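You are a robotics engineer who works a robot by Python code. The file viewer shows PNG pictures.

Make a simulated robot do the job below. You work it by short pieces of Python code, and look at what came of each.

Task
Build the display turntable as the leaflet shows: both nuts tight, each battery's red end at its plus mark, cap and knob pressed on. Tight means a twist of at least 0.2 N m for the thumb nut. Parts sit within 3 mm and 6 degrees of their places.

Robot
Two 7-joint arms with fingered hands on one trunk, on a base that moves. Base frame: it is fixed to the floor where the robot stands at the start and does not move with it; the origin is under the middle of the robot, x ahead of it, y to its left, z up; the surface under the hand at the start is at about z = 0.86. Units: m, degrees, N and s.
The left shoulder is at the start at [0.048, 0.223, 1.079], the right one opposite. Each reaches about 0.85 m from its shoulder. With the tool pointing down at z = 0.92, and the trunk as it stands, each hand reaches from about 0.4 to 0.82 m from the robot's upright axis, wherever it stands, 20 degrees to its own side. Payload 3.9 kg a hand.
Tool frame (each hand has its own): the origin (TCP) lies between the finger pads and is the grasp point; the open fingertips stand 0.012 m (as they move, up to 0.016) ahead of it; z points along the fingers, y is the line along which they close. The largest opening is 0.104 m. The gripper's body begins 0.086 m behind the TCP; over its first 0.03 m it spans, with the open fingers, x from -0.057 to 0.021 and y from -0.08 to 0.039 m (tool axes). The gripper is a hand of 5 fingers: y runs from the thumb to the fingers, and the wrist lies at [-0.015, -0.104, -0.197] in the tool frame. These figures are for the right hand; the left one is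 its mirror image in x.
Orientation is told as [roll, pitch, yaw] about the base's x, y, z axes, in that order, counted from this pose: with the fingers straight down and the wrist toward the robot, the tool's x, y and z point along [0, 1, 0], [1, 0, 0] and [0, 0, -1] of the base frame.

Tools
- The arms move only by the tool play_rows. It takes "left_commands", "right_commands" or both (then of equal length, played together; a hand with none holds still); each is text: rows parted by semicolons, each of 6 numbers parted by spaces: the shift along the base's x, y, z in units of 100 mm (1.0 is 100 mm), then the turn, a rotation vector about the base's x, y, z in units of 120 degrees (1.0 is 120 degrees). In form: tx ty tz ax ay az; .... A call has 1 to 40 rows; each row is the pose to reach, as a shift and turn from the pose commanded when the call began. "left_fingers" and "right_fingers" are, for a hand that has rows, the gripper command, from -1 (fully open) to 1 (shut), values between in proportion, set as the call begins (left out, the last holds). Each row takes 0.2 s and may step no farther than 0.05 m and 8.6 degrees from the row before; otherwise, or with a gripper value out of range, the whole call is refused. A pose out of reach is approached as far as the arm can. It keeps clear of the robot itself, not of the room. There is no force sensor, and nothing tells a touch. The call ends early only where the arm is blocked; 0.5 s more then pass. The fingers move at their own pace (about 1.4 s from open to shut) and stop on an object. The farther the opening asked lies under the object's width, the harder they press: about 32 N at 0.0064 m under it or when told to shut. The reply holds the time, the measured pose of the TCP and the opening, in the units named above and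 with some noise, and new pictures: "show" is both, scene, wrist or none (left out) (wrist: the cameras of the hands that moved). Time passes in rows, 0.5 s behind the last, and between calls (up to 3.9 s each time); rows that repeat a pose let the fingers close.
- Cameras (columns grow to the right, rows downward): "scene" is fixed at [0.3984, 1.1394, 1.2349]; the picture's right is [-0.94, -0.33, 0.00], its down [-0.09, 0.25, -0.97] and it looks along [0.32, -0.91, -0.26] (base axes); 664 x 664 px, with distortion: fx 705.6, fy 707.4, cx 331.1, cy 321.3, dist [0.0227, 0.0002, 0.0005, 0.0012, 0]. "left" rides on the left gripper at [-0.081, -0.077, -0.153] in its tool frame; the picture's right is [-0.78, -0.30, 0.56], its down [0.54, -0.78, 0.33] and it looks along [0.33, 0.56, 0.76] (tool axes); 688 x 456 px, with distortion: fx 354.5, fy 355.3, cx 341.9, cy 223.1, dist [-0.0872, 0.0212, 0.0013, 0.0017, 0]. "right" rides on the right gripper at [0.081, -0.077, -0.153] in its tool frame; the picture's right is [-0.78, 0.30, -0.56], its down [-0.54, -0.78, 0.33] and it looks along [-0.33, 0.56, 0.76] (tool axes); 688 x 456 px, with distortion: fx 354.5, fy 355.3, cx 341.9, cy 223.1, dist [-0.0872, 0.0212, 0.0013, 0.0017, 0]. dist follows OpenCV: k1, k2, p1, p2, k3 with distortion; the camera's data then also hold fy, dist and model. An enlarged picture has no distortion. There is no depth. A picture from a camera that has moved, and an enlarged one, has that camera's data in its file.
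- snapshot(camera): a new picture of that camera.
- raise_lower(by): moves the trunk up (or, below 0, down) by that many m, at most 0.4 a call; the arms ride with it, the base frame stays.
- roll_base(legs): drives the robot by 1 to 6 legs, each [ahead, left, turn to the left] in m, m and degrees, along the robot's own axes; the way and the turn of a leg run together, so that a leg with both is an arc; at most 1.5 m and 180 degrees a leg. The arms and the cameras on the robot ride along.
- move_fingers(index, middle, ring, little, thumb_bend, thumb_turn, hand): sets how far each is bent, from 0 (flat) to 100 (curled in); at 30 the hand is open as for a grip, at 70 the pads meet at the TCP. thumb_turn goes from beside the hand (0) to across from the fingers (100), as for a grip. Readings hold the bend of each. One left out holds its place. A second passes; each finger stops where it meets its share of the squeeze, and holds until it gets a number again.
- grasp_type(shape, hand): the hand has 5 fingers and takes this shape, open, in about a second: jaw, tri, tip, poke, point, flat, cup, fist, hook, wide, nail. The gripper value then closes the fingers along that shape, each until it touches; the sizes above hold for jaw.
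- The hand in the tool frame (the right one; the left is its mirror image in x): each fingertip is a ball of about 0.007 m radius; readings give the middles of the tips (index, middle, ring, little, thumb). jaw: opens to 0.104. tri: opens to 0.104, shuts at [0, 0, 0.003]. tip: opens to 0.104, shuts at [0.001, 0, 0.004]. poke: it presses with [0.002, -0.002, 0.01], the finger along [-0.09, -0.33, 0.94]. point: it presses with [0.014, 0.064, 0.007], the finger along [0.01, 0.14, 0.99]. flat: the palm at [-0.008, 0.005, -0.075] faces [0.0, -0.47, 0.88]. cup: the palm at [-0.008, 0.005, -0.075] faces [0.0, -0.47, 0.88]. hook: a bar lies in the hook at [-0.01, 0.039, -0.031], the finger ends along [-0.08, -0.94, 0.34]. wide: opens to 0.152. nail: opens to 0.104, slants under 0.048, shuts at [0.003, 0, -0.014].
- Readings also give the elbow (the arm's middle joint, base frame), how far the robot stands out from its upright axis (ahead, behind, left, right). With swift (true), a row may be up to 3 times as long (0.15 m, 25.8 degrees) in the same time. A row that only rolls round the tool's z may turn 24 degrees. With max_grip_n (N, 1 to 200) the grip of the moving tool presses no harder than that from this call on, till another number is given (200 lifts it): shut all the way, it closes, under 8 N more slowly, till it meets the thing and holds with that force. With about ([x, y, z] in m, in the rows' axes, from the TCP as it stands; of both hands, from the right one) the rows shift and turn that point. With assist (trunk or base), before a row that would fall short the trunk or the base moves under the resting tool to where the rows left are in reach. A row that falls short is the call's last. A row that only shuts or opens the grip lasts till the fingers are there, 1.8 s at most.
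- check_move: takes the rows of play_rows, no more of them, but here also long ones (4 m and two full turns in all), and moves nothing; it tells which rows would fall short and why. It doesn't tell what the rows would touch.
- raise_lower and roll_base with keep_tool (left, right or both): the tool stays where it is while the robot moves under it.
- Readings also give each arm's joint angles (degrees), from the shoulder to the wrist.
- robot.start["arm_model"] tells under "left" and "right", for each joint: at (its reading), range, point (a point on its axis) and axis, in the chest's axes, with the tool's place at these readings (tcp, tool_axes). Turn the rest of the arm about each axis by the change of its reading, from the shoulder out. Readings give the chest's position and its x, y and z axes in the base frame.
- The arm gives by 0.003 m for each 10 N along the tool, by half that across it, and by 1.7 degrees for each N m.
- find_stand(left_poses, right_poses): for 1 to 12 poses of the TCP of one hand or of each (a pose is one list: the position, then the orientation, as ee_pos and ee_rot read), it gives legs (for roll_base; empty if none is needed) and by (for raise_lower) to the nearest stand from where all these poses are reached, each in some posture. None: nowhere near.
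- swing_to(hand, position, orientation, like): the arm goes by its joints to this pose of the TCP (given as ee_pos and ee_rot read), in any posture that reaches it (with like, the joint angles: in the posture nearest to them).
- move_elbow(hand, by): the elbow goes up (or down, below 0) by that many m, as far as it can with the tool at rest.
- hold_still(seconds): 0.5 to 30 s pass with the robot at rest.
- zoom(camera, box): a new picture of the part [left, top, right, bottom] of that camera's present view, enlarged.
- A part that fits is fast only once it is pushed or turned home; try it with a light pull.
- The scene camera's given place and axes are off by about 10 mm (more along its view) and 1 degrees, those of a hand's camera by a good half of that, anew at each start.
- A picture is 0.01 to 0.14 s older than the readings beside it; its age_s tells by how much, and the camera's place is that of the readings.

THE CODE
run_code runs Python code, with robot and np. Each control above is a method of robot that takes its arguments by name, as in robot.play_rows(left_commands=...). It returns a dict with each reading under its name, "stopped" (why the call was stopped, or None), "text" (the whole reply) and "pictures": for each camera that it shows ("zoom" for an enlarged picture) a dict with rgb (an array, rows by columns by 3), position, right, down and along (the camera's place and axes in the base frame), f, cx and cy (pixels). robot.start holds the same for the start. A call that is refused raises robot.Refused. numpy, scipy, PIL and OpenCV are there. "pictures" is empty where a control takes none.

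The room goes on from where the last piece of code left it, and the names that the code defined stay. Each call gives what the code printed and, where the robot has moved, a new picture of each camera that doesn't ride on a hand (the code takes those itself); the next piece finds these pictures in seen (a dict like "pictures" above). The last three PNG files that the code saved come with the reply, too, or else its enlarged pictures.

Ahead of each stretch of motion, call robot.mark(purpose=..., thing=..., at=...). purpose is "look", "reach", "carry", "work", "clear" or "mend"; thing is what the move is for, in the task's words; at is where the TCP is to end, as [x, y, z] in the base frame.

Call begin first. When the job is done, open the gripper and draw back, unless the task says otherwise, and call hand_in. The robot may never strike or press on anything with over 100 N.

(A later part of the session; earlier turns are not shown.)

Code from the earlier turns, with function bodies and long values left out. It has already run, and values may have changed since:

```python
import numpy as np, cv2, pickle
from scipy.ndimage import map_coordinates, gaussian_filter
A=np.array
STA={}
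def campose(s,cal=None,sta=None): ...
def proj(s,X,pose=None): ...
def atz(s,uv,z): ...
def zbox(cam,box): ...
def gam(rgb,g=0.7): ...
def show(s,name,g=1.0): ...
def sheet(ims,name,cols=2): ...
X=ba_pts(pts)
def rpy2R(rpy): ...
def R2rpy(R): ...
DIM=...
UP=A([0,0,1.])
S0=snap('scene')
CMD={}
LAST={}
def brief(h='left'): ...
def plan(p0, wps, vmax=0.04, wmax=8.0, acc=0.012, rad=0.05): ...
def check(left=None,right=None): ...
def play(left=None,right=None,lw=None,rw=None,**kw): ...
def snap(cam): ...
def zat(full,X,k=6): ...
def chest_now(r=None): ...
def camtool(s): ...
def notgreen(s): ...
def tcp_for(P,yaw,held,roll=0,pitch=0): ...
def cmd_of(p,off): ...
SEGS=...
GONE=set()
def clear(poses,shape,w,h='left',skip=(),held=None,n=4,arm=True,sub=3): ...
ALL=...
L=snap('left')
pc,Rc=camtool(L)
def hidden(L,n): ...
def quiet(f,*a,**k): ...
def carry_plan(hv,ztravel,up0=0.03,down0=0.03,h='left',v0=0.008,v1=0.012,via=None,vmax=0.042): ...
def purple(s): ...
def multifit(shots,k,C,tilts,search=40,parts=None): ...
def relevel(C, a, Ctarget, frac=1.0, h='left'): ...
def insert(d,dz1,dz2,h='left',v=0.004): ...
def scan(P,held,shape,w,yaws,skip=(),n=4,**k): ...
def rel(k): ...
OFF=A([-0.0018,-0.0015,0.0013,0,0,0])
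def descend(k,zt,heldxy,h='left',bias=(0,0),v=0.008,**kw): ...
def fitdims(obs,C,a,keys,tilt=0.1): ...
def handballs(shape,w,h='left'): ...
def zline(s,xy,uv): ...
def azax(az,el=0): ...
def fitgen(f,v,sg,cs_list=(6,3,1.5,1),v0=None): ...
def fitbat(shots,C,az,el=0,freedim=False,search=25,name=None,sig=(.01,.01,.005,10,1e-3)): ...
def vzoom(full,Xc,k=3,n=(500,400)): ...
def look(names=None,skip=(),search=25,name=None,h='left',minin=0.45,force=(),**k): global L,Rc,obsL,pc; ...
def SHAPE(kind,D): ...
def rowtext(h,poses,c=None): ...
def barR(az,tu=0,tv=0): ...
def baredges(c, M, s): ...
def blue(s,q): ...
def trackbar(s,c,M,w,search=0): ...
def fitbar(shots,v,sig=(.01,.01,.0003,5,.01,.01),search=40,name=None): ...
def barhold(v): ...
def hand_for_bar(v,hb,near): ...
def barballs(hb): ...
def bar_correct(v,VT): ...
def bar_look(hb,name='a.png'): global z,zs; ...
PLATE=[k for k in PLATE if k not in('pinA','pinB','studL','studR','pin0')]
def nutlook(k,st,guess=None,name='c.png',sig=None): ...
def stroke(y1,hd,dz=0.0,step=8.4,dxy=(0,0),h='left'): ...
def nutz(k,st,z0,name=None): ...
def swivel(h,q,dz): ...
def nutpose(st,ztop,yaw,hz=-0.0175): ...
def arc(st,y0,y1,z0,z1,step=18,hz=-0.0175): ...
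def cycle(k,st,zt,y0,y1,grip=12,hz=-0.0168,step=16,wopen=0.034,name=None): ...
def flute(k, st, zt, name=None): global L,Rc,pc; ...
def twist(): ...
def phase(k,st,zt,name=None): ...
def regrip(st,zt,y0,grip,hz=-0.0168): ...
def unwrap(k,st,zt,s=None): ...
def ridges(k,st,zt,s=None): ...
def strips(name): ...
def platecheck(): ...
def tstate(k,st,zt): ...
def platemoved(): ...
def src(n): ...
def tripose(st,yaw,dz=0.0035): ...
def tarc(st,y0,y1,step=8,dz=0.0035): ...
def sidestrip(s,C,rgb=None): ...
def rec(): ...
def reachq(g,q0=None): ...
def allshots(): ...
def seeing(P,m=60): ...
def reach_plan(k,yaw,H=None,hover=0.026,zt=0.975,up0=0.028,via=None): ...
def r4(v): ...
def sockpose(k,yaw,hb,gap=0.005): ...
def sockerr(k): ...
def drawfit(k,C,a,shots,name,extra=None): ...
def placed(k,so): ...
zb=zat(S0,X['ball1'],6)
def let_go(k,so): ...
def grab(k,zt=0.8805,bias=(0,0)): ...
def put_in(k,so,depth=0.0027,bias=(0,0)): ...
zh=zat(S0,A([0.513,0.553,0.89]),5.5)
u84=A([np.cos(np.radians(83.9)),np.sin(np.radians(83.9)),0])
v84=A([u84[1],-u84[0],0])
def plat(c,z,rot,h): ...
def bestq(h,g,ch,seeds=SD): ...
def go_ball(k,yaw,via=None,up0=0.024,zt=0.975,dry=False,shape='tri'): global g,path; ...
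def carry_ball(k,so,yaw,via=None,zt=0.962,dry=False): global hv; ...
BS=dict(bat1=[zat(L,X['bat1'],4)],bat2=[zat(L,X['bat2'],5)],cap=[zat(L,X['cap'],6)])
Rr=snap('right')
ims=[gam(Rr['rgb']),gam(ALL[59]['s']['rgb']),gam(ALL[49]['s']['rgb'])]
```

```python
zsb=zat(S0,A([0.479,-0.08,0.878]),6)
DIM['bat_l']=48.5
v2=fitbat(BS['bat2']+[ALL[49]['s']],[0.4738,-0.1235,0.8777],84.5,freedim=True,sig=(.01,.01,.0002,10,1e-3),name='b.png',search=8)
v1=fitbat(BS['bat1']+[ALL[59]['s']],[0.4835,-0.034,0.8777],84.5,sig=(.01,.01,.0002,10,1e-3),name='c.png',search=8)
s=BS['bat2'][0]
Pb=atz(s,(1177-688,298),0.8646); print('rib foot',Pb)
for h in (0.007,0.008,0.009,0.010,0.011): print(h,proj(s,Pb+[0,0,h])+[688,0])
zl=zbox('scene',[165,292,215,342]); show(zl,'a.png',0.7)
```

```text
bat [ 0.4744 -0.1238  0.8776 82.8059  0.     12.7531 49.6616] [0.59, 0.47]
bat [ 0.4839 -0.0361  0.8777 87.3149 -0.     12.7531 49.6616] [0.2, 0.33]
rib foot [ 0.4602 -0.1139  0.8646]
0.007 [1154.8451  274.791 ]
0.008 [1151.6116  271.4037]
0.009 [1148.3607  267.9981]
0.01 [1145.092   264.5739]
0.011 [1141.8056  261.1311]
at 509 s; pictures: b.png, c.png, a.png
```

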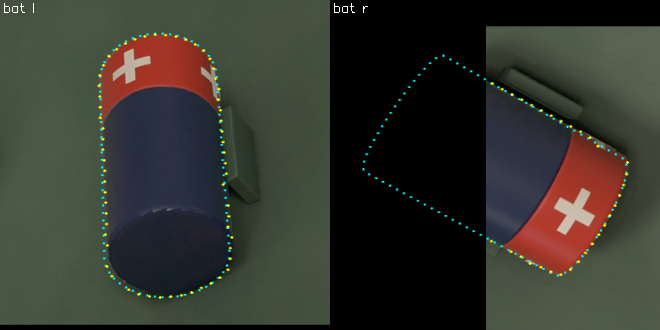

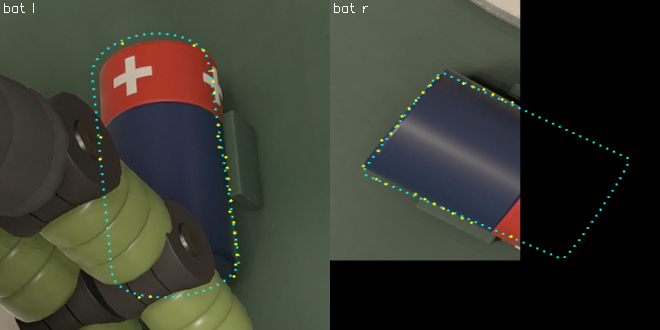

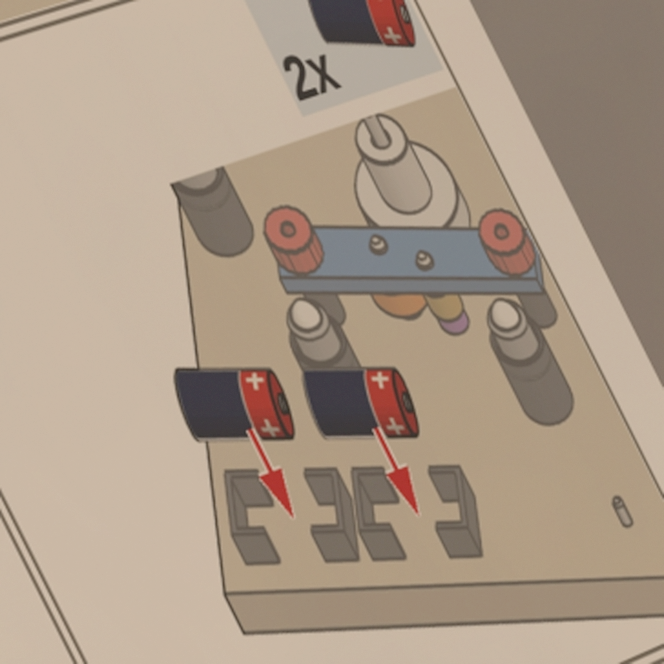

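```python
DIM['bat_r']=12.8; DIM['bat_l']=49.7
X['bat1']=A([0.4835,-0.0342,0.8775]); X['bat2']=A([0.4744,-0.1238,0.8775])
SEGS['bat1']=((.4855,-.022),(.4815,-.047),.013,.8905); SEGS['bat2']=((.476,-.111),(.473,-.137),.013,.8905)
SEGS['holders']=((.5125,.508),(.522,.598),.017,.898)
BATH=A([0.0003,0.0,0.0085])      # battery centre in the tool frame
g=tcp_for(X['bat1']-OFF[:3],-95.5,BATH); hv=g+[0,0,0.027,0,0,0]
path=carry_plan(hv,0.957,up0=0.024,down0=0.016,v0=0.016,v1=0.014)
clear(path[1:],'tri',0.060); print(check(np.r_[path,[g]]),len(path)); clear([g,g],'tri',0.060,skip=('bat1',),arm=False)
for H in ('H2','H1'):
    gp=tcp_for(X[H]+[0,0,0.020],-96.1,BATH); print(H,bestq('left',gp,chest_now())[::3]); clear([gp,gp],'tri',0.056,skip=('holders',),arm=False)
```

```text
ik err 0.0 mm; joint margins [ 74.  46.  70.  32.  57.  45. 148.] end q [ 93.  23. -77.  94.  93. -65. -11.] elbow z min 1.050
clear mm: bat1 13.4@14, ball6 17.3@0, nut2 24.0@0, rim 27.7@14
every row is in reach 16
clear mm: floor 8.1@0, rim 18.9@0, bat2 20.8@0, platter 21.1@0
H2 (np.float64(22.511168019352382), np.int64(6))
clear mm: floor 16.5@0, ball5 33.0@0, ball6 42.7@0, so_ln 42.8@0
H1 (np.float64(13.65082092506482), np.int64(6))
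clear mm: floor 16.5@0, ball5 19.6@0, so_ln 32.4@0, nut1 57.9@0
at 509 s; pictures: scene
```

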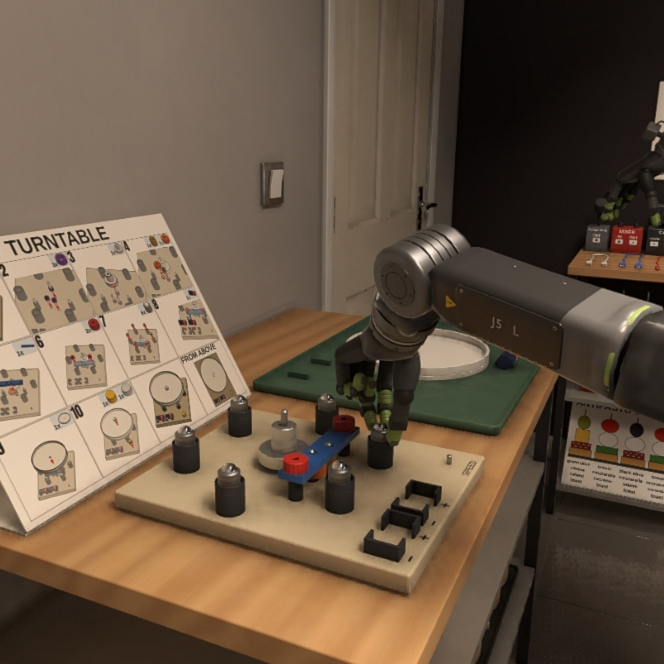

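```python
c=CMD['left']+OFF
m=clear([c,c+[0,0,.01,0,0,0]],'tri',0.060,arm=False,skip=('ball6','so_rn'))
robot.mark(purpose='reach',thing='battery',at=r4(g))
if m>0.003: play(path,lw=0.060)
else:
    play(path[:3]); play(path[3:],lw=0.060)
look(); brief('left'); print(LAST['left_fingertips'])
zb1=zat(L,X['bat1'],3.5); zb2=zat(L,X['bat2'],4)
v1=fitbat([zb1],X['bat1'],84.5,sig=(.01,.01,.0001,10,1e-3),name='c.png',search=15)
v2=fitbat([zb2,ALL[49]['s']],X['bat2'],84,sig=(.01,.01,.0001,10,1e-3),name='b.png',search=15)
show(zb1,'a.png',0.7)
```

```text
clear mm: nut2 8.5@0, bridge 9.1@0, studR_post 18.4@0, studR 18.4@0
TCP [ 0.4825 -0.0333  0.9142] [  0.05  -0.49 -95.25] off [-2.5 -0.6  2.5]
t 513.0 left [0.482, -0.0333, 0.9162] [0.0, -0.6, -95.1] cmd [  0.485   -0.0327   0.9117   0.       0.     -95.5   ] w 0.0581 idx [-0.0088  0.0369  0.0038] thumb [ 0.0004 -0.0382  0.0034] q [93.7, 23.8, -78.3, 95.2, 93.5, -63.2, -10.2] elb [0.4674, 0.3664, 1.0571]
[[-0.0088, 0.0369, 0.0038], [0.0086, 0.0367, 0.0038], [0.025, -0.0073, -0.0552], [0.0363, -0.0078, -0.0615], [0.0004, -0.0382, 0.0034]]
bat [ 0.482  -0.0326  0.8775 85.6484 -0.     12.8    49.7   ] [0.59]
bat [ 0.4727 -0.1234  0.8775 83.9491  0.     12.8    49.7   ] [0.44, 0.23]
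at 513 s; pictures: scene, c.png, b.png, a.png
```

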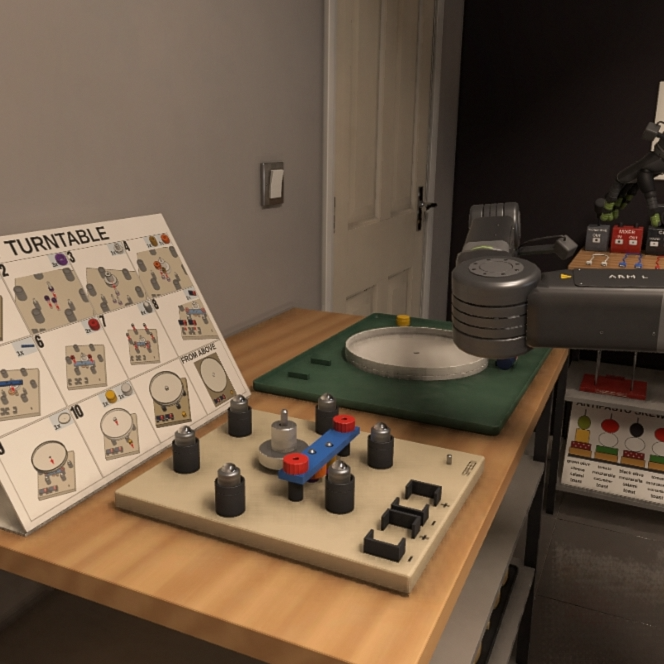

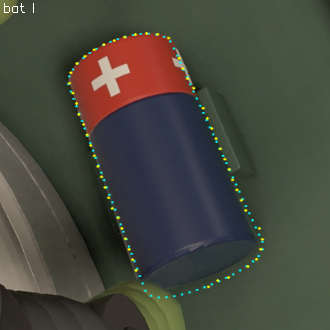

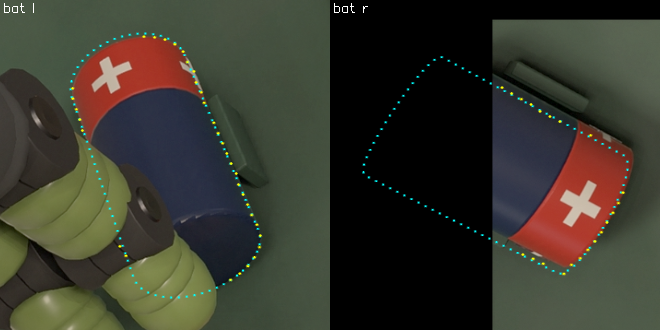

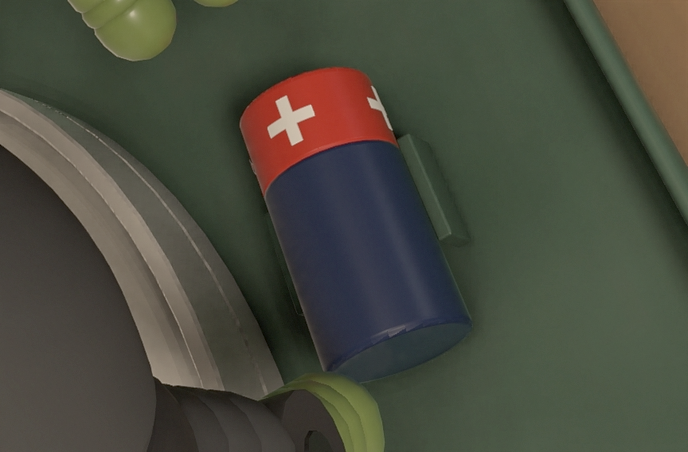

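```python
code='''
def chans(s,sg=1.0):
    I=cv2.GaussianBlur(s['rgb'].astype(np.float32),(0,0),sg)+8; Lg=np.log(I); r,g,b=Lg[...,0],Lg[...,1],Lg[...,2]
    return dict(red=r-0.5*(g+b),blue=b-0.5*(r+g),lum=np.log(I.sum(2)),green=g-0.5*(r+b),yel=0.5*(r+g)-b)
def efit(shots,model,v0,sig,ws=(14,8,5,3,2),name=None,thr=0.012,verbose=True,vstart=None,mask=True,cols=None):
    # model(v,s)-> list of (P,Pout,chan,sign[,weight]); Pout: points just outside the edge; sign +1: channel higher inside, 0: either
    v0=A(v0,float); v=v0.copy() if vstart is None else A(vstart,float); sig=A(sig,float); CH=[chans(s) for s in shots]; MK=[notgreen(s) if mask else np.ones(s['rgb'].shape[:2],bool) for s in shots]
    def geom(s,P,Po):
        p=proj(s,P); t=np.gradient(p,axis=0); t/=np.linalg.norm(t,axis=1)[:,None]+1e-12; n=np.c_[t[:,1],-t[:,0]]
        return p,n*np.sign(((proj(s,Po)-p)*n).sum(1)+1e-12)[:,None]
    for w in ws:
        obs=[]
        for s,ch,mk_ in zip(shots,CH,MK):
            H,W=s['rgb'].shape[:2]; o=[]
            for it in model(v,s):
                P,Po,cn,sn=it[:4]; p,n=geom(s,P,Po); t=np.arange(-w-1,w+1.01,0.25)
                val=map_coordinates(ch[cn],[p[:,1,None]+n[:,1,None]*t,p[:,0,None]+n[:,0,None]*t],order=1,mode='nearest'); d=(val[:,:-8]-val[:,8:])/2; d=np.abs(d) if sn==0 else d*sn
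                j=d.argmax(1); q=p+n*t[4:-4][j][:,None]; ok=(d.max(1)>thr)&(j>0)&(j<d.shape[1]-1)&(q[:,0]>3)&(q[:,0]<W-4)&(q[:,1]>3)&(q[:,1]<H-4)
                qi=np.clip(np.round(q).astype(int),0,[W-1,H-1]); ok&=mk_[qi[:,1],qi[:,0]]
                o.append((q,n,ok,it[4] if len(it)>4 else 1.))
            obs.append(o)
        def f(v): return np.concatenate([(((proj(s,it[0])-q)*n).sum(1)*wt)[ok] for s,o in zip(shots,obs) for it,(q,n,ok,wt) in zip(model(v,s),o)])
        for cs in (max(w/2,1),max(w/4,0.8)):
            for k in range(3):
                r=f(v); J=np.stack([(f(v+np.eye(len(v))[j]*sig[j]*1e-3)-r)/1e-3 for j in range(len(v))],1); Wt=0.15/(1+(r/cs)**2)**1.5
                Hh=J.T@(Wt[:,None]*J)+np.eye(len(v)); v=v-sig*np.linalg.solve(Hh,J.T@(Wt*r)+(v-v0)/sig)
    sd=sig*np.sqrt(np.diag(np.linalg.inv(Hh))); r=f(v); tot=sum(len(q) for o in obs for q,n,ok,wt in o)
    if verbose: print('fit',np.round(v,4),'sd',np.round(sd,4),'inl %.2f'%((np.abs(r)<1.2).sum()/tot))
    if name:
        ims=[]
        for s,o in zip(shots,obs):
            I=gam(s['rgb']).copy()
            for it,(q,n,ok,wt) in zip(model(v,s),o):
                for p,k in zip(proj(s,it[0]),ok):
                    if np.isfinite(p).all() and np.abs(p).max()<5000: cv2.circle(I,tuple(np.round(p*16).astype(int)),13,(255,255,0) if k else (0,255,255),-1,cv2.LINE_AA,4)
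            ims.append(I)
        sheet(ims,name,cols or len(ims))
    return v
BAT=dict(r=0.0128,l=0.0497,band=0.0124)
def batmodel(v,s,B=None):
    B=BAT if B is None else B; c=A(v[:3]); ax=azax(v[3],v[4]); cam=campose(s)[0]; r,l=B['r'],B['l']   # ax points to the blue end
    d=cam-c; e1=d-ax*(d@ax); D=np.linalg.norm(e1); e1/=D; e2=np.cross(ax,e1); t0=np.arccos(r/D); out=[]; zb=-l/2+B['band']
    rad=lambda t:np.cos(t)[...,None]*e1+np.sin(t)[...,None]*e2
    for sg in (1,-1):
        n=rad(A(sg*t0))
        for a_,b_,cn,k in ((-l/2+.0012,zb-.001,'red',10),(zb+.001,l/2-.0015,'blue',26)):
            P=c+n*r+np.linspace(a_,b_,k)[:,None]*ax; out.append((P,P+n*.001,cn,1))
    t=np.linspace(-t0*.9,t0*.9,30); n=rad(t)
    P=c+n*r+zb*ax; out.append((P,P+ax*.001,'red',1))
    P=c+n*(r-.0002)+(-l/2+.0002)*ax; out.append((P,P-ax*.001,'red',1))
    if d@ax>l/2:
        n=rad(np.linspace(t0*1.1,2*np.pi-t0*1.1,30)); P=c+n*(r-.0002)+(l/2-.0002)*ax; out.append((P,P+n*.001,'blue',1,0.7))
    return out
'''
open('lib12.py','w').write(code); exec(code); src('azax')
def bm(v,s): return batmodel(v,s,dict(r=v[5],l=v[6],band=v[7]))
v=efit([BS['bat2'][0],ALL[49]['s']],bm,[0.4744,-0.1238,0.8775,83,0,.0128,.0497,.0124],[.003,.003,.0001,3,.01,.001,.002,.002],name='b.png',ws=(20,10,6,4,2))
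vb=efit([zb1],bm,[0.482,-0.0326,0.8775,85.6,0,*v[5:]],[.003,.003,.002,3,.01,.00001,.00001,.00001],name='c.png',ws=(20,10,6,4,2))
```

```text
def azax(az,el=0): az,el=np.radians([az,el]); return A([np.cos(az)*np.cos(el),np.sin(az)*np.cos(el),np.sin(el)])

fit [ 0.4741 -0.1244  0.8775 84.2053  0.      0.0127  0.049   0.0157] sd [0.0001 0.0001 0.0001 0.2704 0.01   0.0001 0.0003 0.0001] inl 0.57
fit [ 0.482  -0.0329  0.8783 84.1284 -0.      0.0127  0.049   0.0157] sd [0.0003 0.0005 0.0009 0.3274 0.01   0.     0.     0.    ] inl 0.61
at 513 s; pictures: b.png, c.png
```

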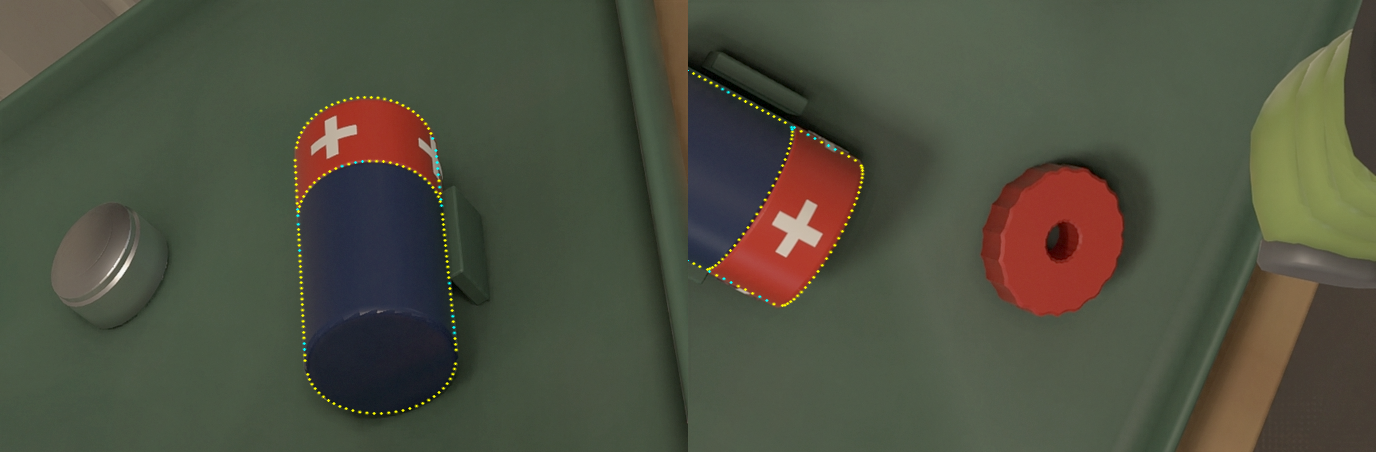

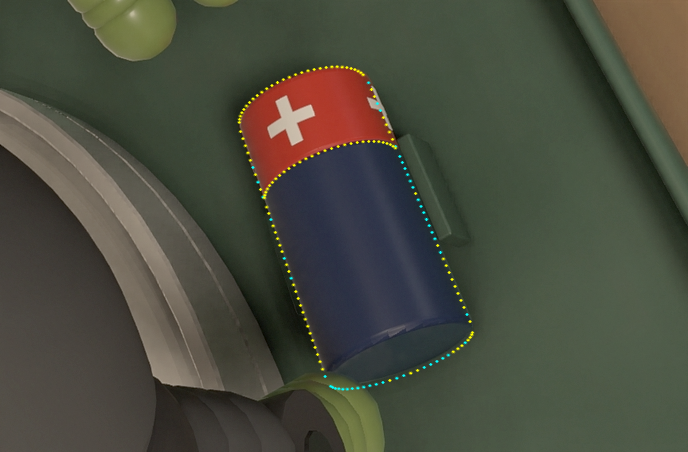

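```python
BAT.update(r=0.0127,l=0.049,band=0.0157); X['bat2']=A([0.4741,-0.1244,0.8775])
def bat_down(vb,zt=0.887):
    c=CMD['left'].copy(); yaw_act=R2rpy(Rc)[2]; dy=(vb[3]-180)-yaw_act
    want=vb[:2]-(rpy2R([0,0,vb[3]-180])@A([BATH[0],BATH[1]-0.0003,0]))[:2]; d=np.r_[want-pc[:2],zt-pc[2],0,0,dy]; print('correction',np.round(d[:3]*1000,1),round(dy,1))
    play(plan(c,[(c+d*[1,1,0.4,0,0,1],0.008,0.006),(c+d,0.008)],acc=0.005))
def bat_held(guess=None,name='c.png',scene=False,sigz=.002,lk=True,**k):
    global hbat,vb,zb
    if lk: look(**k)
    G=pc+Rc@(BATH if guess is None else guess); zb=zat(L,G,3.3); shots=[zb]+([zat(S0,G,6)] if scene else [])
    vb=efit(shots,batmodel,[*G,R2rpy(Rc)[2]+180,0],[.003,.003,sigz,3,3],name=name,ws=(20,10,6,4,2))
    hbat=Rc.T@(vb[:3]-pc); print('held mm',np.round(hbat*1000,1),'az rel hand %.1f el %.1f'%(vb[3]-180-R2rpy(Rc)[2],vb[4]))
bat_down(vb); play([CMD['left']],lw=0,max_grip_n=8); brief(); print(LAST['left_fingertips']); bat_held()
```

```text
correction [ -0.8   0.2 -27.2] -0.6
t 516.0 left [0.482, -0.0322, 0.8873] [-0.1, -0.4, -96.2] cmd [  0.4842  -0.0325   0.8845   0.       0.     -96.1168] w 0.0444 idx [-0.0092  0.0294  0.0039] thumb [ 0.     -0.0298  0.0028] q [90.7, 24.2, -79.4, 95.5, 91.7, -61.5, -12.1] elb [0.4616, 0.3718, 1.0411]
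[[-0.0092, 0.0294, 0.0039], [0.0093, 0.0302, 0.0042], [0.0246, -0.0068, -0.0597], [0.0362, -0.0071, -0.0662], [0.0, -0.0298, 0.0028]]
TCP [ 0.4813 -0.0314  0.886 ] [  0.    -0.29 -96.2 ] off [-2.8  1.1  1.5]
fit [ 0.4824 -0.0314  0.8781 84.0135 -0.9208] sd [0.0004 0.0006 0.0008 0.6198 1.2155] inl 0.51
held mm [ 1.  -0.1  7.9] az rel hand 0.2 el -0.9
at 516 s; pictures: scene, c.png
```

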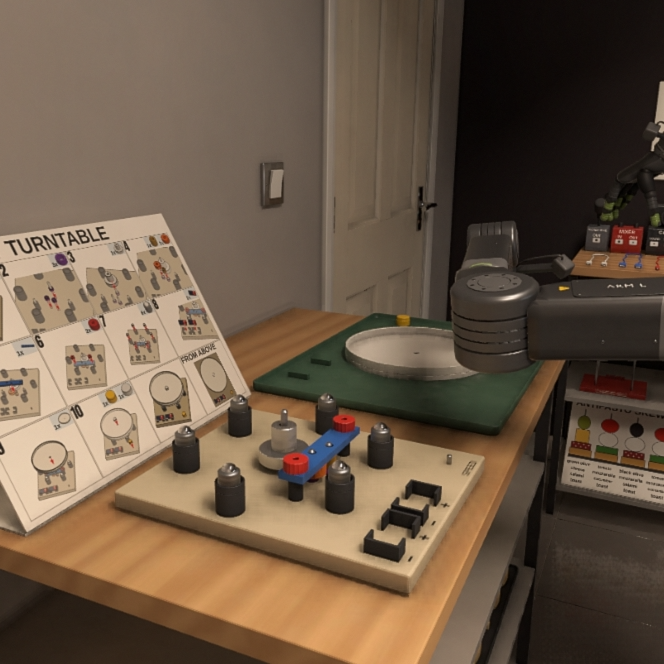

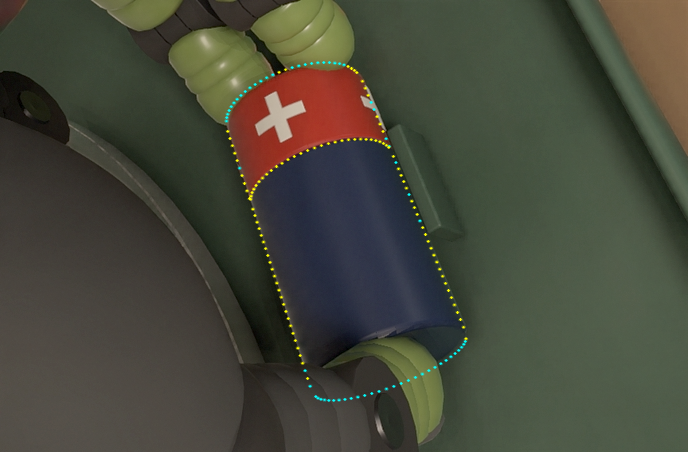

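```python
HD=dict(wo=0.01655,wi=0.01395,lo=0.0286,li=0.0260,lg=0.0127,h=0.016)
def holdmodel_for(Hs):
    def m(v,s):
        u=azax(v[3]); w=A([u[1],-u[0],0]); out=[]; cam=campose(s)[0]
        for H in Hs:
            c=A([v[0],v[1],v[2]])+(0.06615*u if H=='H1' else 0)
            def seg(a,b,o,n=10):
                P=A([c+(a[0]+(b[0]-a[0])*t)*u+(a[1]+(b[1]-a[1])*t)*w+(a[2]+(b[2]-a[2])*t)*UP for t in np.linspace(.1,.9,n)]); out.append((P,P+0.001*(o[0]*u+o[1]*w+o[2]*UP),'lum',-1))
            D=HD; cw=(cam-c)@w
            for e in (1,-1):
                cu=(cam-c)@u-e*D['lo']
                for sd in (1,-1):
                    facing=(cw*sd>D['wo'])
                    seg((e*D['lg'],sd*D['wo'],0 if facing else D['h']),(e*D['lo'],sd*D['wo'],0 if facing else D['h']),(0,sd,0))
                    fin=(cw*sd<D['wi'])
                    if not fin: seg((e*D['lg'],sd*D['wi'],D['h']),(e*D['li'],sd*D['wi'],D['h']),(0,-sd,0))
                    else: seg((e*D['lg'],sd*D['wi'],0),(e*D['li'],sd*D['wi'],0),(0,-sd,0))
                    tipf=((cam-c)@u-e*D['lg'])*e<0
                    seg((e*D['lg'],sd*D['wi'],0 if tipf else D['h']),(e*D['lg'],sd*D['wo'],0 if tipf else D['h']),(-e,0,0),4)
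                f=cu*e>0
                seg((e*D['lo'],-D['wo'],0 if f else D['h']),(e*D['lo'],D['wo'],0 if f else D['h']),(e,0,0),16)
                seg((e*D['li'],-D['wi'],D['h'] if f else 0),(e*D['li'],D['wi'],D['h'] if f else 0),(-e,0,0),16)
        return out
    return m
def bat_hover(H):
    return tcp_for(X[H]+[0,0,0.016+0.0045+0.0127]+0.0005*u84-OFF[:3],-96.1,hbat)
hv=bat_hover('H2'); path=carry_plan(hv,0.95,up0=0.022,down0=0.012,v0=0.012,v1=0.010)
HBAT=[(0,y,0.008,0.013) for y in (-.012,0,.012)]
clear(path[1:],'tri',0.045,skip=('bat1',),held=HBAT); t=check(path); print(t,len(path))
if 'every row is in reach' in t:
    robot.mark(purpose='carry',thing='battery',at=r4(hv-[0,0,0.012,0,0,0]))
    play(path); GONE.add('bat1'); brief(); print(LAST['left_fingertips'])
    bat_held(hbat,scene=True,names=PLATE+['pin0'])
```

```text
ik err 0.0 mm; joint margins [75. 47. 69. 34. 37. 19. 88.] end q [ 83.  90. -68.  84. 127. -94. -84.] elbow z min 1.057
clear mm: holders 2.8@16, floor 18.9@16, rim 20.6@0, platter 29.5@0
every row is in reach 18
t 520.7 left [0.513, 0.5212, 0.9248] [0.0, -0.5, -96.2] cmd [  0.5146   0.522    0.9218   0.       0.     -96.1   ] w 0.0441 idx [-0.0092  0.0294  0.0039] thumb [ 0.     -0.0298  0.0028] q [78.3, 90.9, -62.9, 84.5, 127.1, -94.6, -83.2] elb [0.2395, 0.6544, 1.0791]
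[[-0.0092, 0.0294, 0.0039], [0.0093, 0.0302, 0.0042], [0.0247, -0.005, -0.0648], [0.036, -0.0059, -0.0709], [0.0, -0.0298, 0.0028]]
left inliers {'kpin': 0.92}
  sta mm [ 0.9 -0.6  0.8] deg [-0.1  -0.08  0.05]
TCP [0.5134 0.5224 0.9251] [  0.14  -0.46 -96.18] off [-1.2  0.4  3.3]
fit [ 0.5155  0.5219  0.9156 84.0085  1.0112] sd [0.0001 0.0002 0.0002 0.2729 0.3814] inl 0.50
held mm [2.2 0.1 9.6] az rel hand 0.2 el 1.0
at 521 s; pictures: scene, c.png
```

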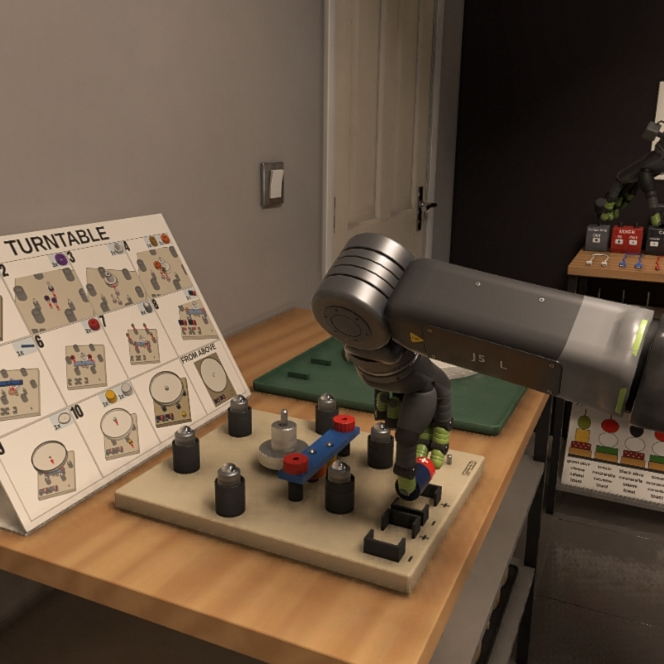

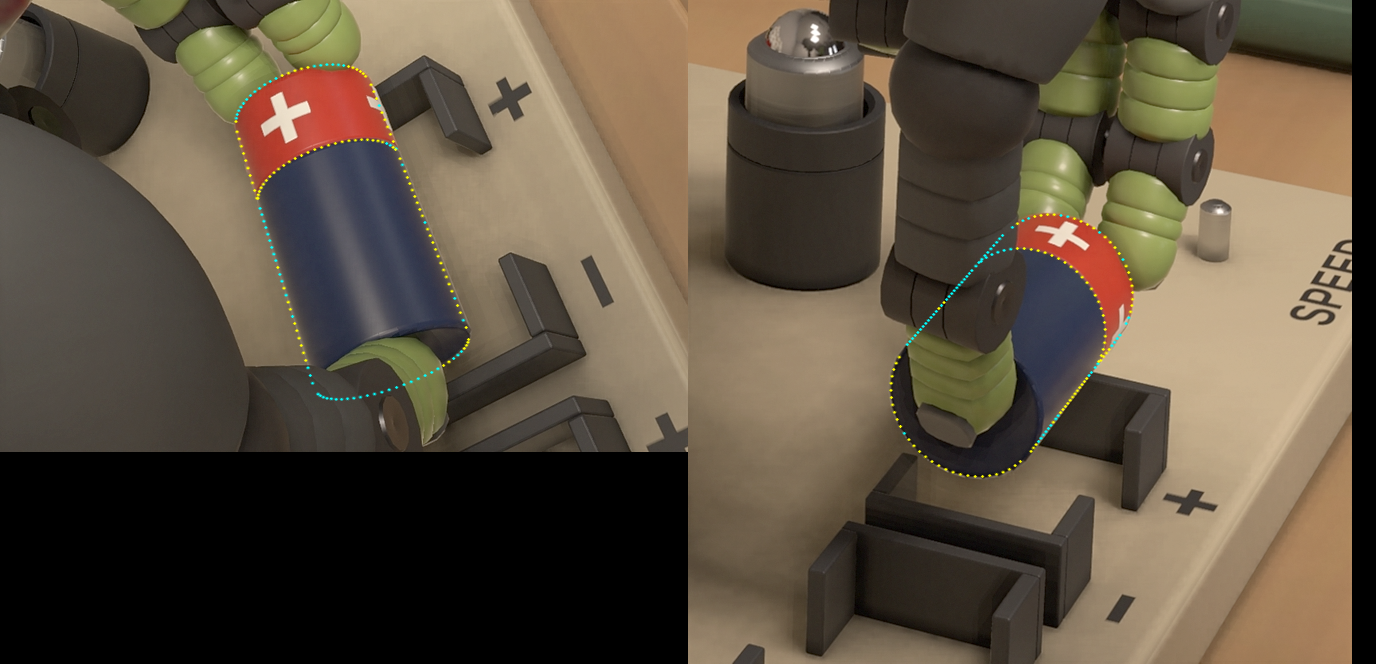

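```python
vh=efit([zh],holdmodel_for(['H1','H2']),[*X['H2'],83.9],[.002,.002,.00001,1],ws=(6,4,3,2),thr=0.03,name='a.png',mask=False)
zhh=zat(L,X['H2']+[0,0,.008],3.0)
vh2=efit([zhh],holdmodel_for(['H1','H2']),vh,[.002,.002,.0003,.3],ws=(10,6,4,3,2),thr=0.03,name='b.png',mask=False)
```

```text
fit [ 0.5138  0.5203  0.882  83.8632] sd [0.0001 0.0001 0.     0.0957] inl 0.34
fit [ 0.5135  0.5208  0.882  83.9224] sd [0.0001 0.0001 0.0003 0.17  ] inl 0.21
at 521 s; pictures: a.png, b.png
```

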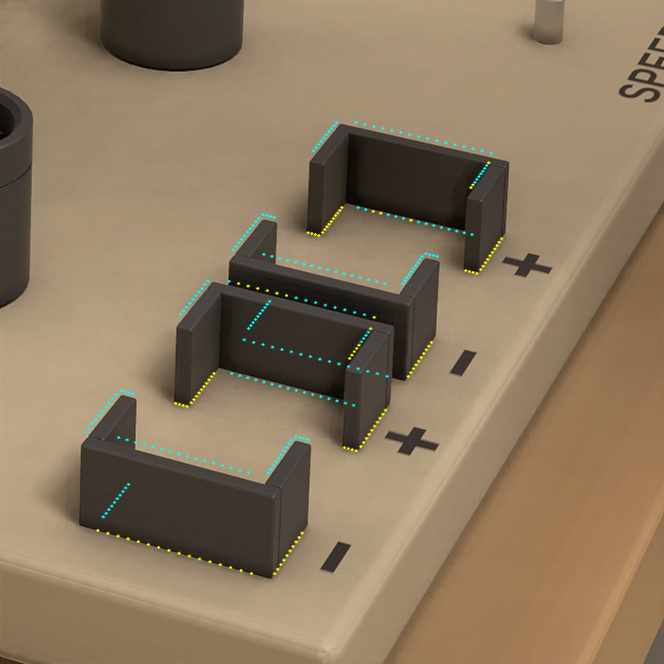

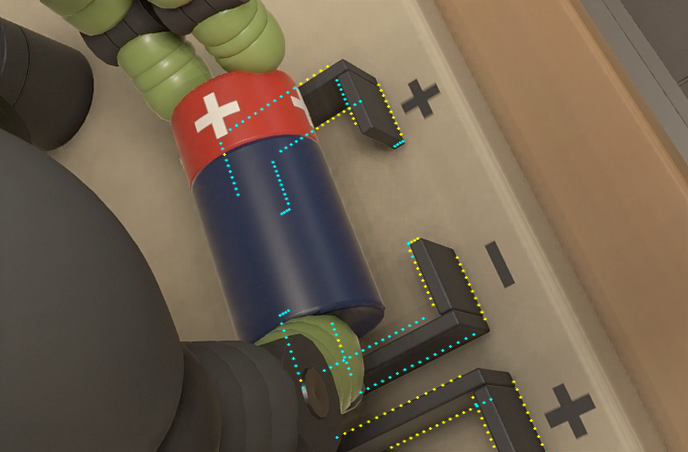

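```python
hm=holdmodel_for(['H1','H2']); KEYS=['wo','wi','lo','li','lg','h']
def hm2(v,s):
    HD.update(dict(zip(KEYS,v[4:10]))); vv=A(v[:4]).copy()
    if s['cam']!='scene': vv[:3]+=v[10:13]
    return hm(vv,s)
v=efit([zh,zhh],hm2,[*X['H2'],83.9,0.01655,0.01395,0.0286,0.0260,0.0127,0.0152,0,0,0],[.002,.002,.00001,.3]+[.0005]*6+[.001,.001,.0005],ws=(6,4,3,2),thr=0.03,name='a.png',mask=False)
HD.update(dict(zip(KEYS,v[4:10]))); X['H2']=v[:3].copy(); X['H1']=v[:3]+0.06615*azax(v[3]); print(HD, X['H1'],X['H2'])
STA[L['sta']][:3]-=v[10:13]; pc,Rc=camtool(L); bat_held(hbat,scene=True,lk=False)
e=vb[:3]-X['H2']; print('battery vs holder: along %.1f across %.1f, bottom above floor %.1f'%(e@u84*1000,e@v84*1000,e[2]*1000-12.7))
```

```text
fit [ 0.5138  0.5199  0.882  83.8865  0.0166  0.0138  0.0291  0.0264  0.0123  0.0146 -0.0002  0.0011  0.0002] sd [0.0001 0.0001 0.     0.0646 0.0001 0.0001 0.0001 0.0001 0.0001 0.0001 0.0002 0.0002 0.0004] inl 0.57
{'wo': np.float64(0.016551473324947517), 'wi': np.float64(0.013847888322310355), 'lo': np.float64(0.029114187479540976), 'li': np.float64(0.026350969289650007), 'lg': np.float64(0.012260343835674257), 'h': np.float64(0.01455893237992385)} [0.5209 0.5857 0.882 ] [0.5138 0.5199 0.882 ]
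fit [ 0.5159  0.5205  0.9149 83.9386  0.8406] sd [0.0001 0.0002 0.0002 0.2785 0.3732] inl 0.49
held mm [ 2.4  0.4 10.1] az rel hand 0.1 el 0.8
battery vs holder: along 0.8 across 2.0, bottom above floor 20.2
at 521 s; pictures: a.png, c.png
```

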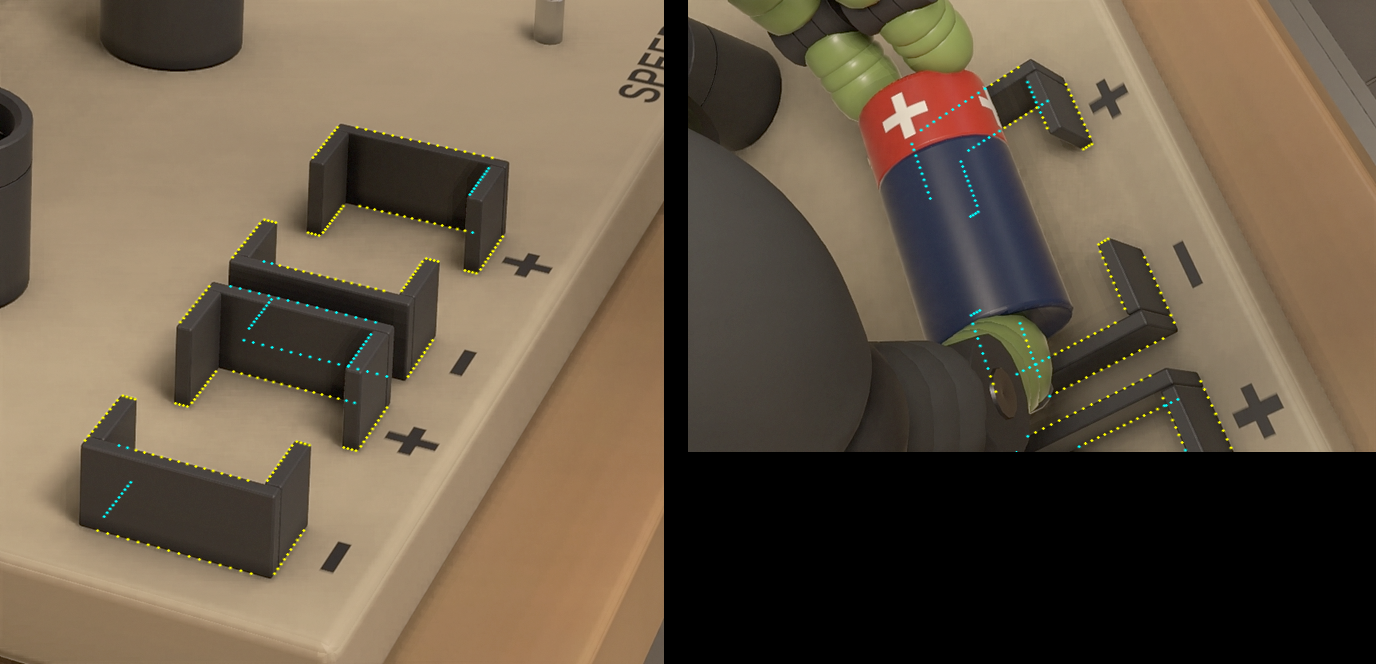

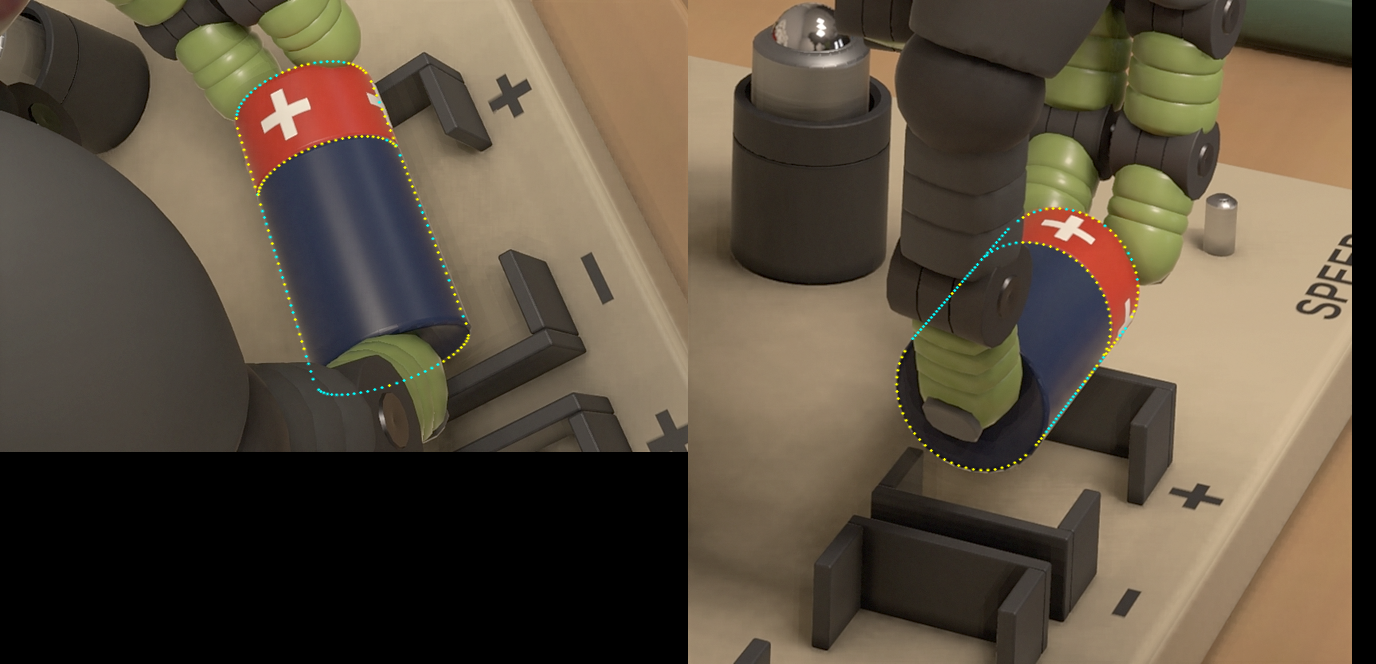

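```python
def bat_in(H,along=0.0006,ztcp=0.9113,bias=(0,0)):
    e=vb[:3]-X[H]-along*u84; c=CMD['left'].copy(); d=-e[:2]+bias; dz=ztcp-pc[2]; dyaw=83.9-vb[3]; print('move',np.round(d*1000,1),round(dz*1000,1),round(dyaw,1))
    play(plan(c,[(c+[d[0],d[1],-0.002,0,0,dyaw],0.005,0.0015),(c+[d[0],d[1],dz,0,0,dyaw],0.005)],acc=0.004)); brief(); print(LAST['left_fingertips'])
def bat_report(H):
    e=vb[:3]-X[H]; print('battery vs holder: along %.1f across %.1f, bottom above floor %.1f'%(e@u84*1000,e@v84*1000,e[2]*1000-12.7))
def holdlook():
    global pc,Rc
    look(names=PLATE+['pin0']); zz=zat(L,X[HH]+[0,0,.008],3.0)
    v=efit([zz],hm,[*X['H2'],83.9],[.002,.002,.0005,.2],ws=(10,6,4,3,2),thr=0.03,mask=False)
    STA.setdefault(L['sta'],np.zeros(6)); STA[L['sta']][:3]-=v[:3]-X['H2']; pc,Rc=camtool(L); print('TCP',pc)
HH='H2'; bat_in('H2'); holdlook(); bat_held(hbat,scene=True,lk=False); bat_report('H2')
```

```text
move [-2.  0.] -13.7 -0.0
t 521.8 left [0.5093, 0.5212, 0.9103] [-0.1, -0.5, -96.2] cmd [  0.5125   0.522    0.9082   0.       0.     -96.1386] w 0.0426 idx [-0.0093  0.0275  0.0038] thumb [ 0.0003 -0.0282  0.0031] q [76.7, 91.8, -64.2, 85.5, 127.7, -92.3, -84.8] elb [0.2341, 0.6539, 1.0804]
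[[-0.0093, 0.0275, 0.0038], [0.0089, 0.0289, 0.0035], [0.0262, -0.0043, -0.0656], [0.0374, -0.0064, -0.07], [0.0003, -0.0282, 0.0031]]
left inliers {'kpin': 0.9}
  sta mm [2.9 0.4 0.6] deg [-0.02 -0.21  0.21]
TCP [0.5109 0.5217 0.9114] [  0.16  -0.35 -96.16] off [-1.6 -0.3  3.2]
fit [ 0.5136  0.5206  0.882  83.9294] sd [0.0002 0.0002 0.0004 0.131 ] inl 0.27
TCP [0.5111 0.5211 0.9113]
fit [ 0.5128  0.5205  0.9015 84.7783  0.4354] sd [0.0001 0.0002 0.0002 0.342  0.5552] inl 0.39
held mm [1.7 0.3 9.8] az rel hand 0.9 el 0.4
battery vs holder: along 0.5 across -1.1, bottom above floor 6.8
at 522 s; pictures: scene, c.png
```

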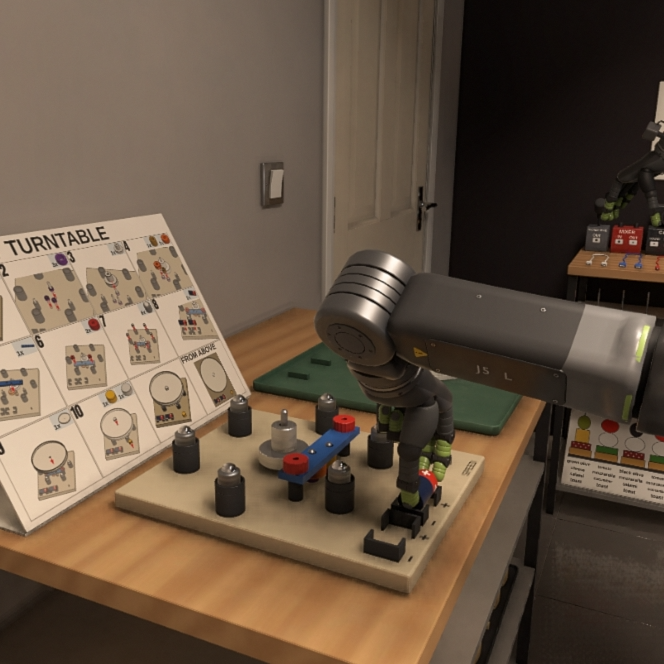

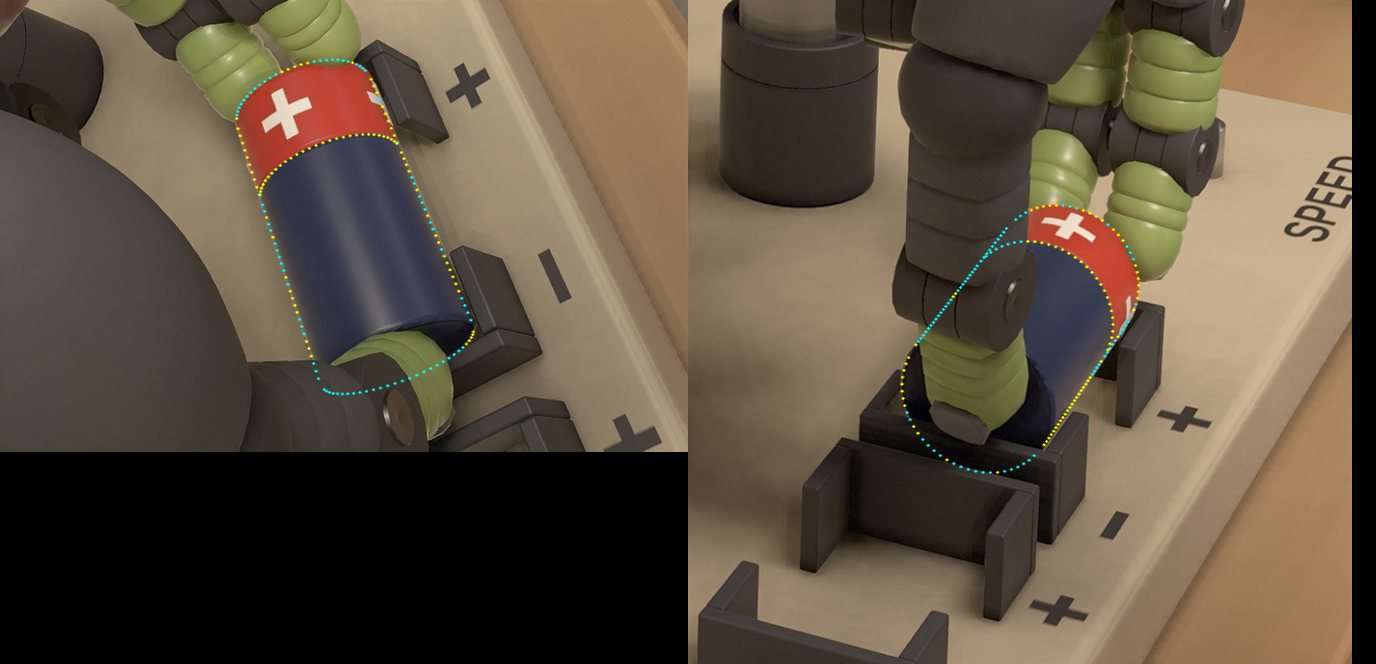

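```python
robot.mark(purpose='clear',thing='battery',at=r4(CMD['left']))
play([CMD['left']],lw=0.055,max_grip_n=200); brief(); print(LAST['left_fingertips'])
holdlook(); bat_held(Rc.T@(X['H2']+[0,0,0.0127]-pc),scene=True,lk=False); bat_report('H2')
```

```text
t 523.4 left [0.5092, 0.521, 0.9107] [0.0, -0.5, -96.2] cmd [  0.5125   0.522    0.9082   0.       0.     -96.1386] w 0.0542 idx [-0.0094  0.0338  0.0045] thumb [ 0.     -0.0346  0.0031] q [76.7, 91.8, -64.2, 85.5, 127.7, -92.3, -84.8] elb [0.2341, 0.6539, 1.0804]
[[-0.0094, 0.0338, 0.0045], [0.0088, 0.0342, 0.0035], [0.0247, -0.0071, -0.0563], [0.0362, -0.0085, -0.0621], [0.0, -0.0346, 0.0031]]
left inliers {'kpin': 0.92}
  sta mm [2.6 0.5 0.3] deg [ 0.01 -0.17  0.19]
TCP [0.5104 0.5217 0.9113] [  0.14  -0.34 -96.17] off [-2.2 -0.3  3.2]
fit [ 0.5136  0.5207  0.8822 83.913 ] sd [0.0002 0.0002 0.0004 0.1248] inl 0.29
TCP [0.5106 0.5209 0.9112]
fit [ 0.5138  0.5198  0.8947 85.6774  0.6403] sd [0.0001 0.0002 0.0002 0.3665 0.5393] inl 0.36
held mm [ 3.2  0.6 16.5] az rel hand 1.8 el 0.6
battery vs holder: along -0.1 across -0.1, bottom above floor 0.0
at 523 s; pictures: scene, c.png
```

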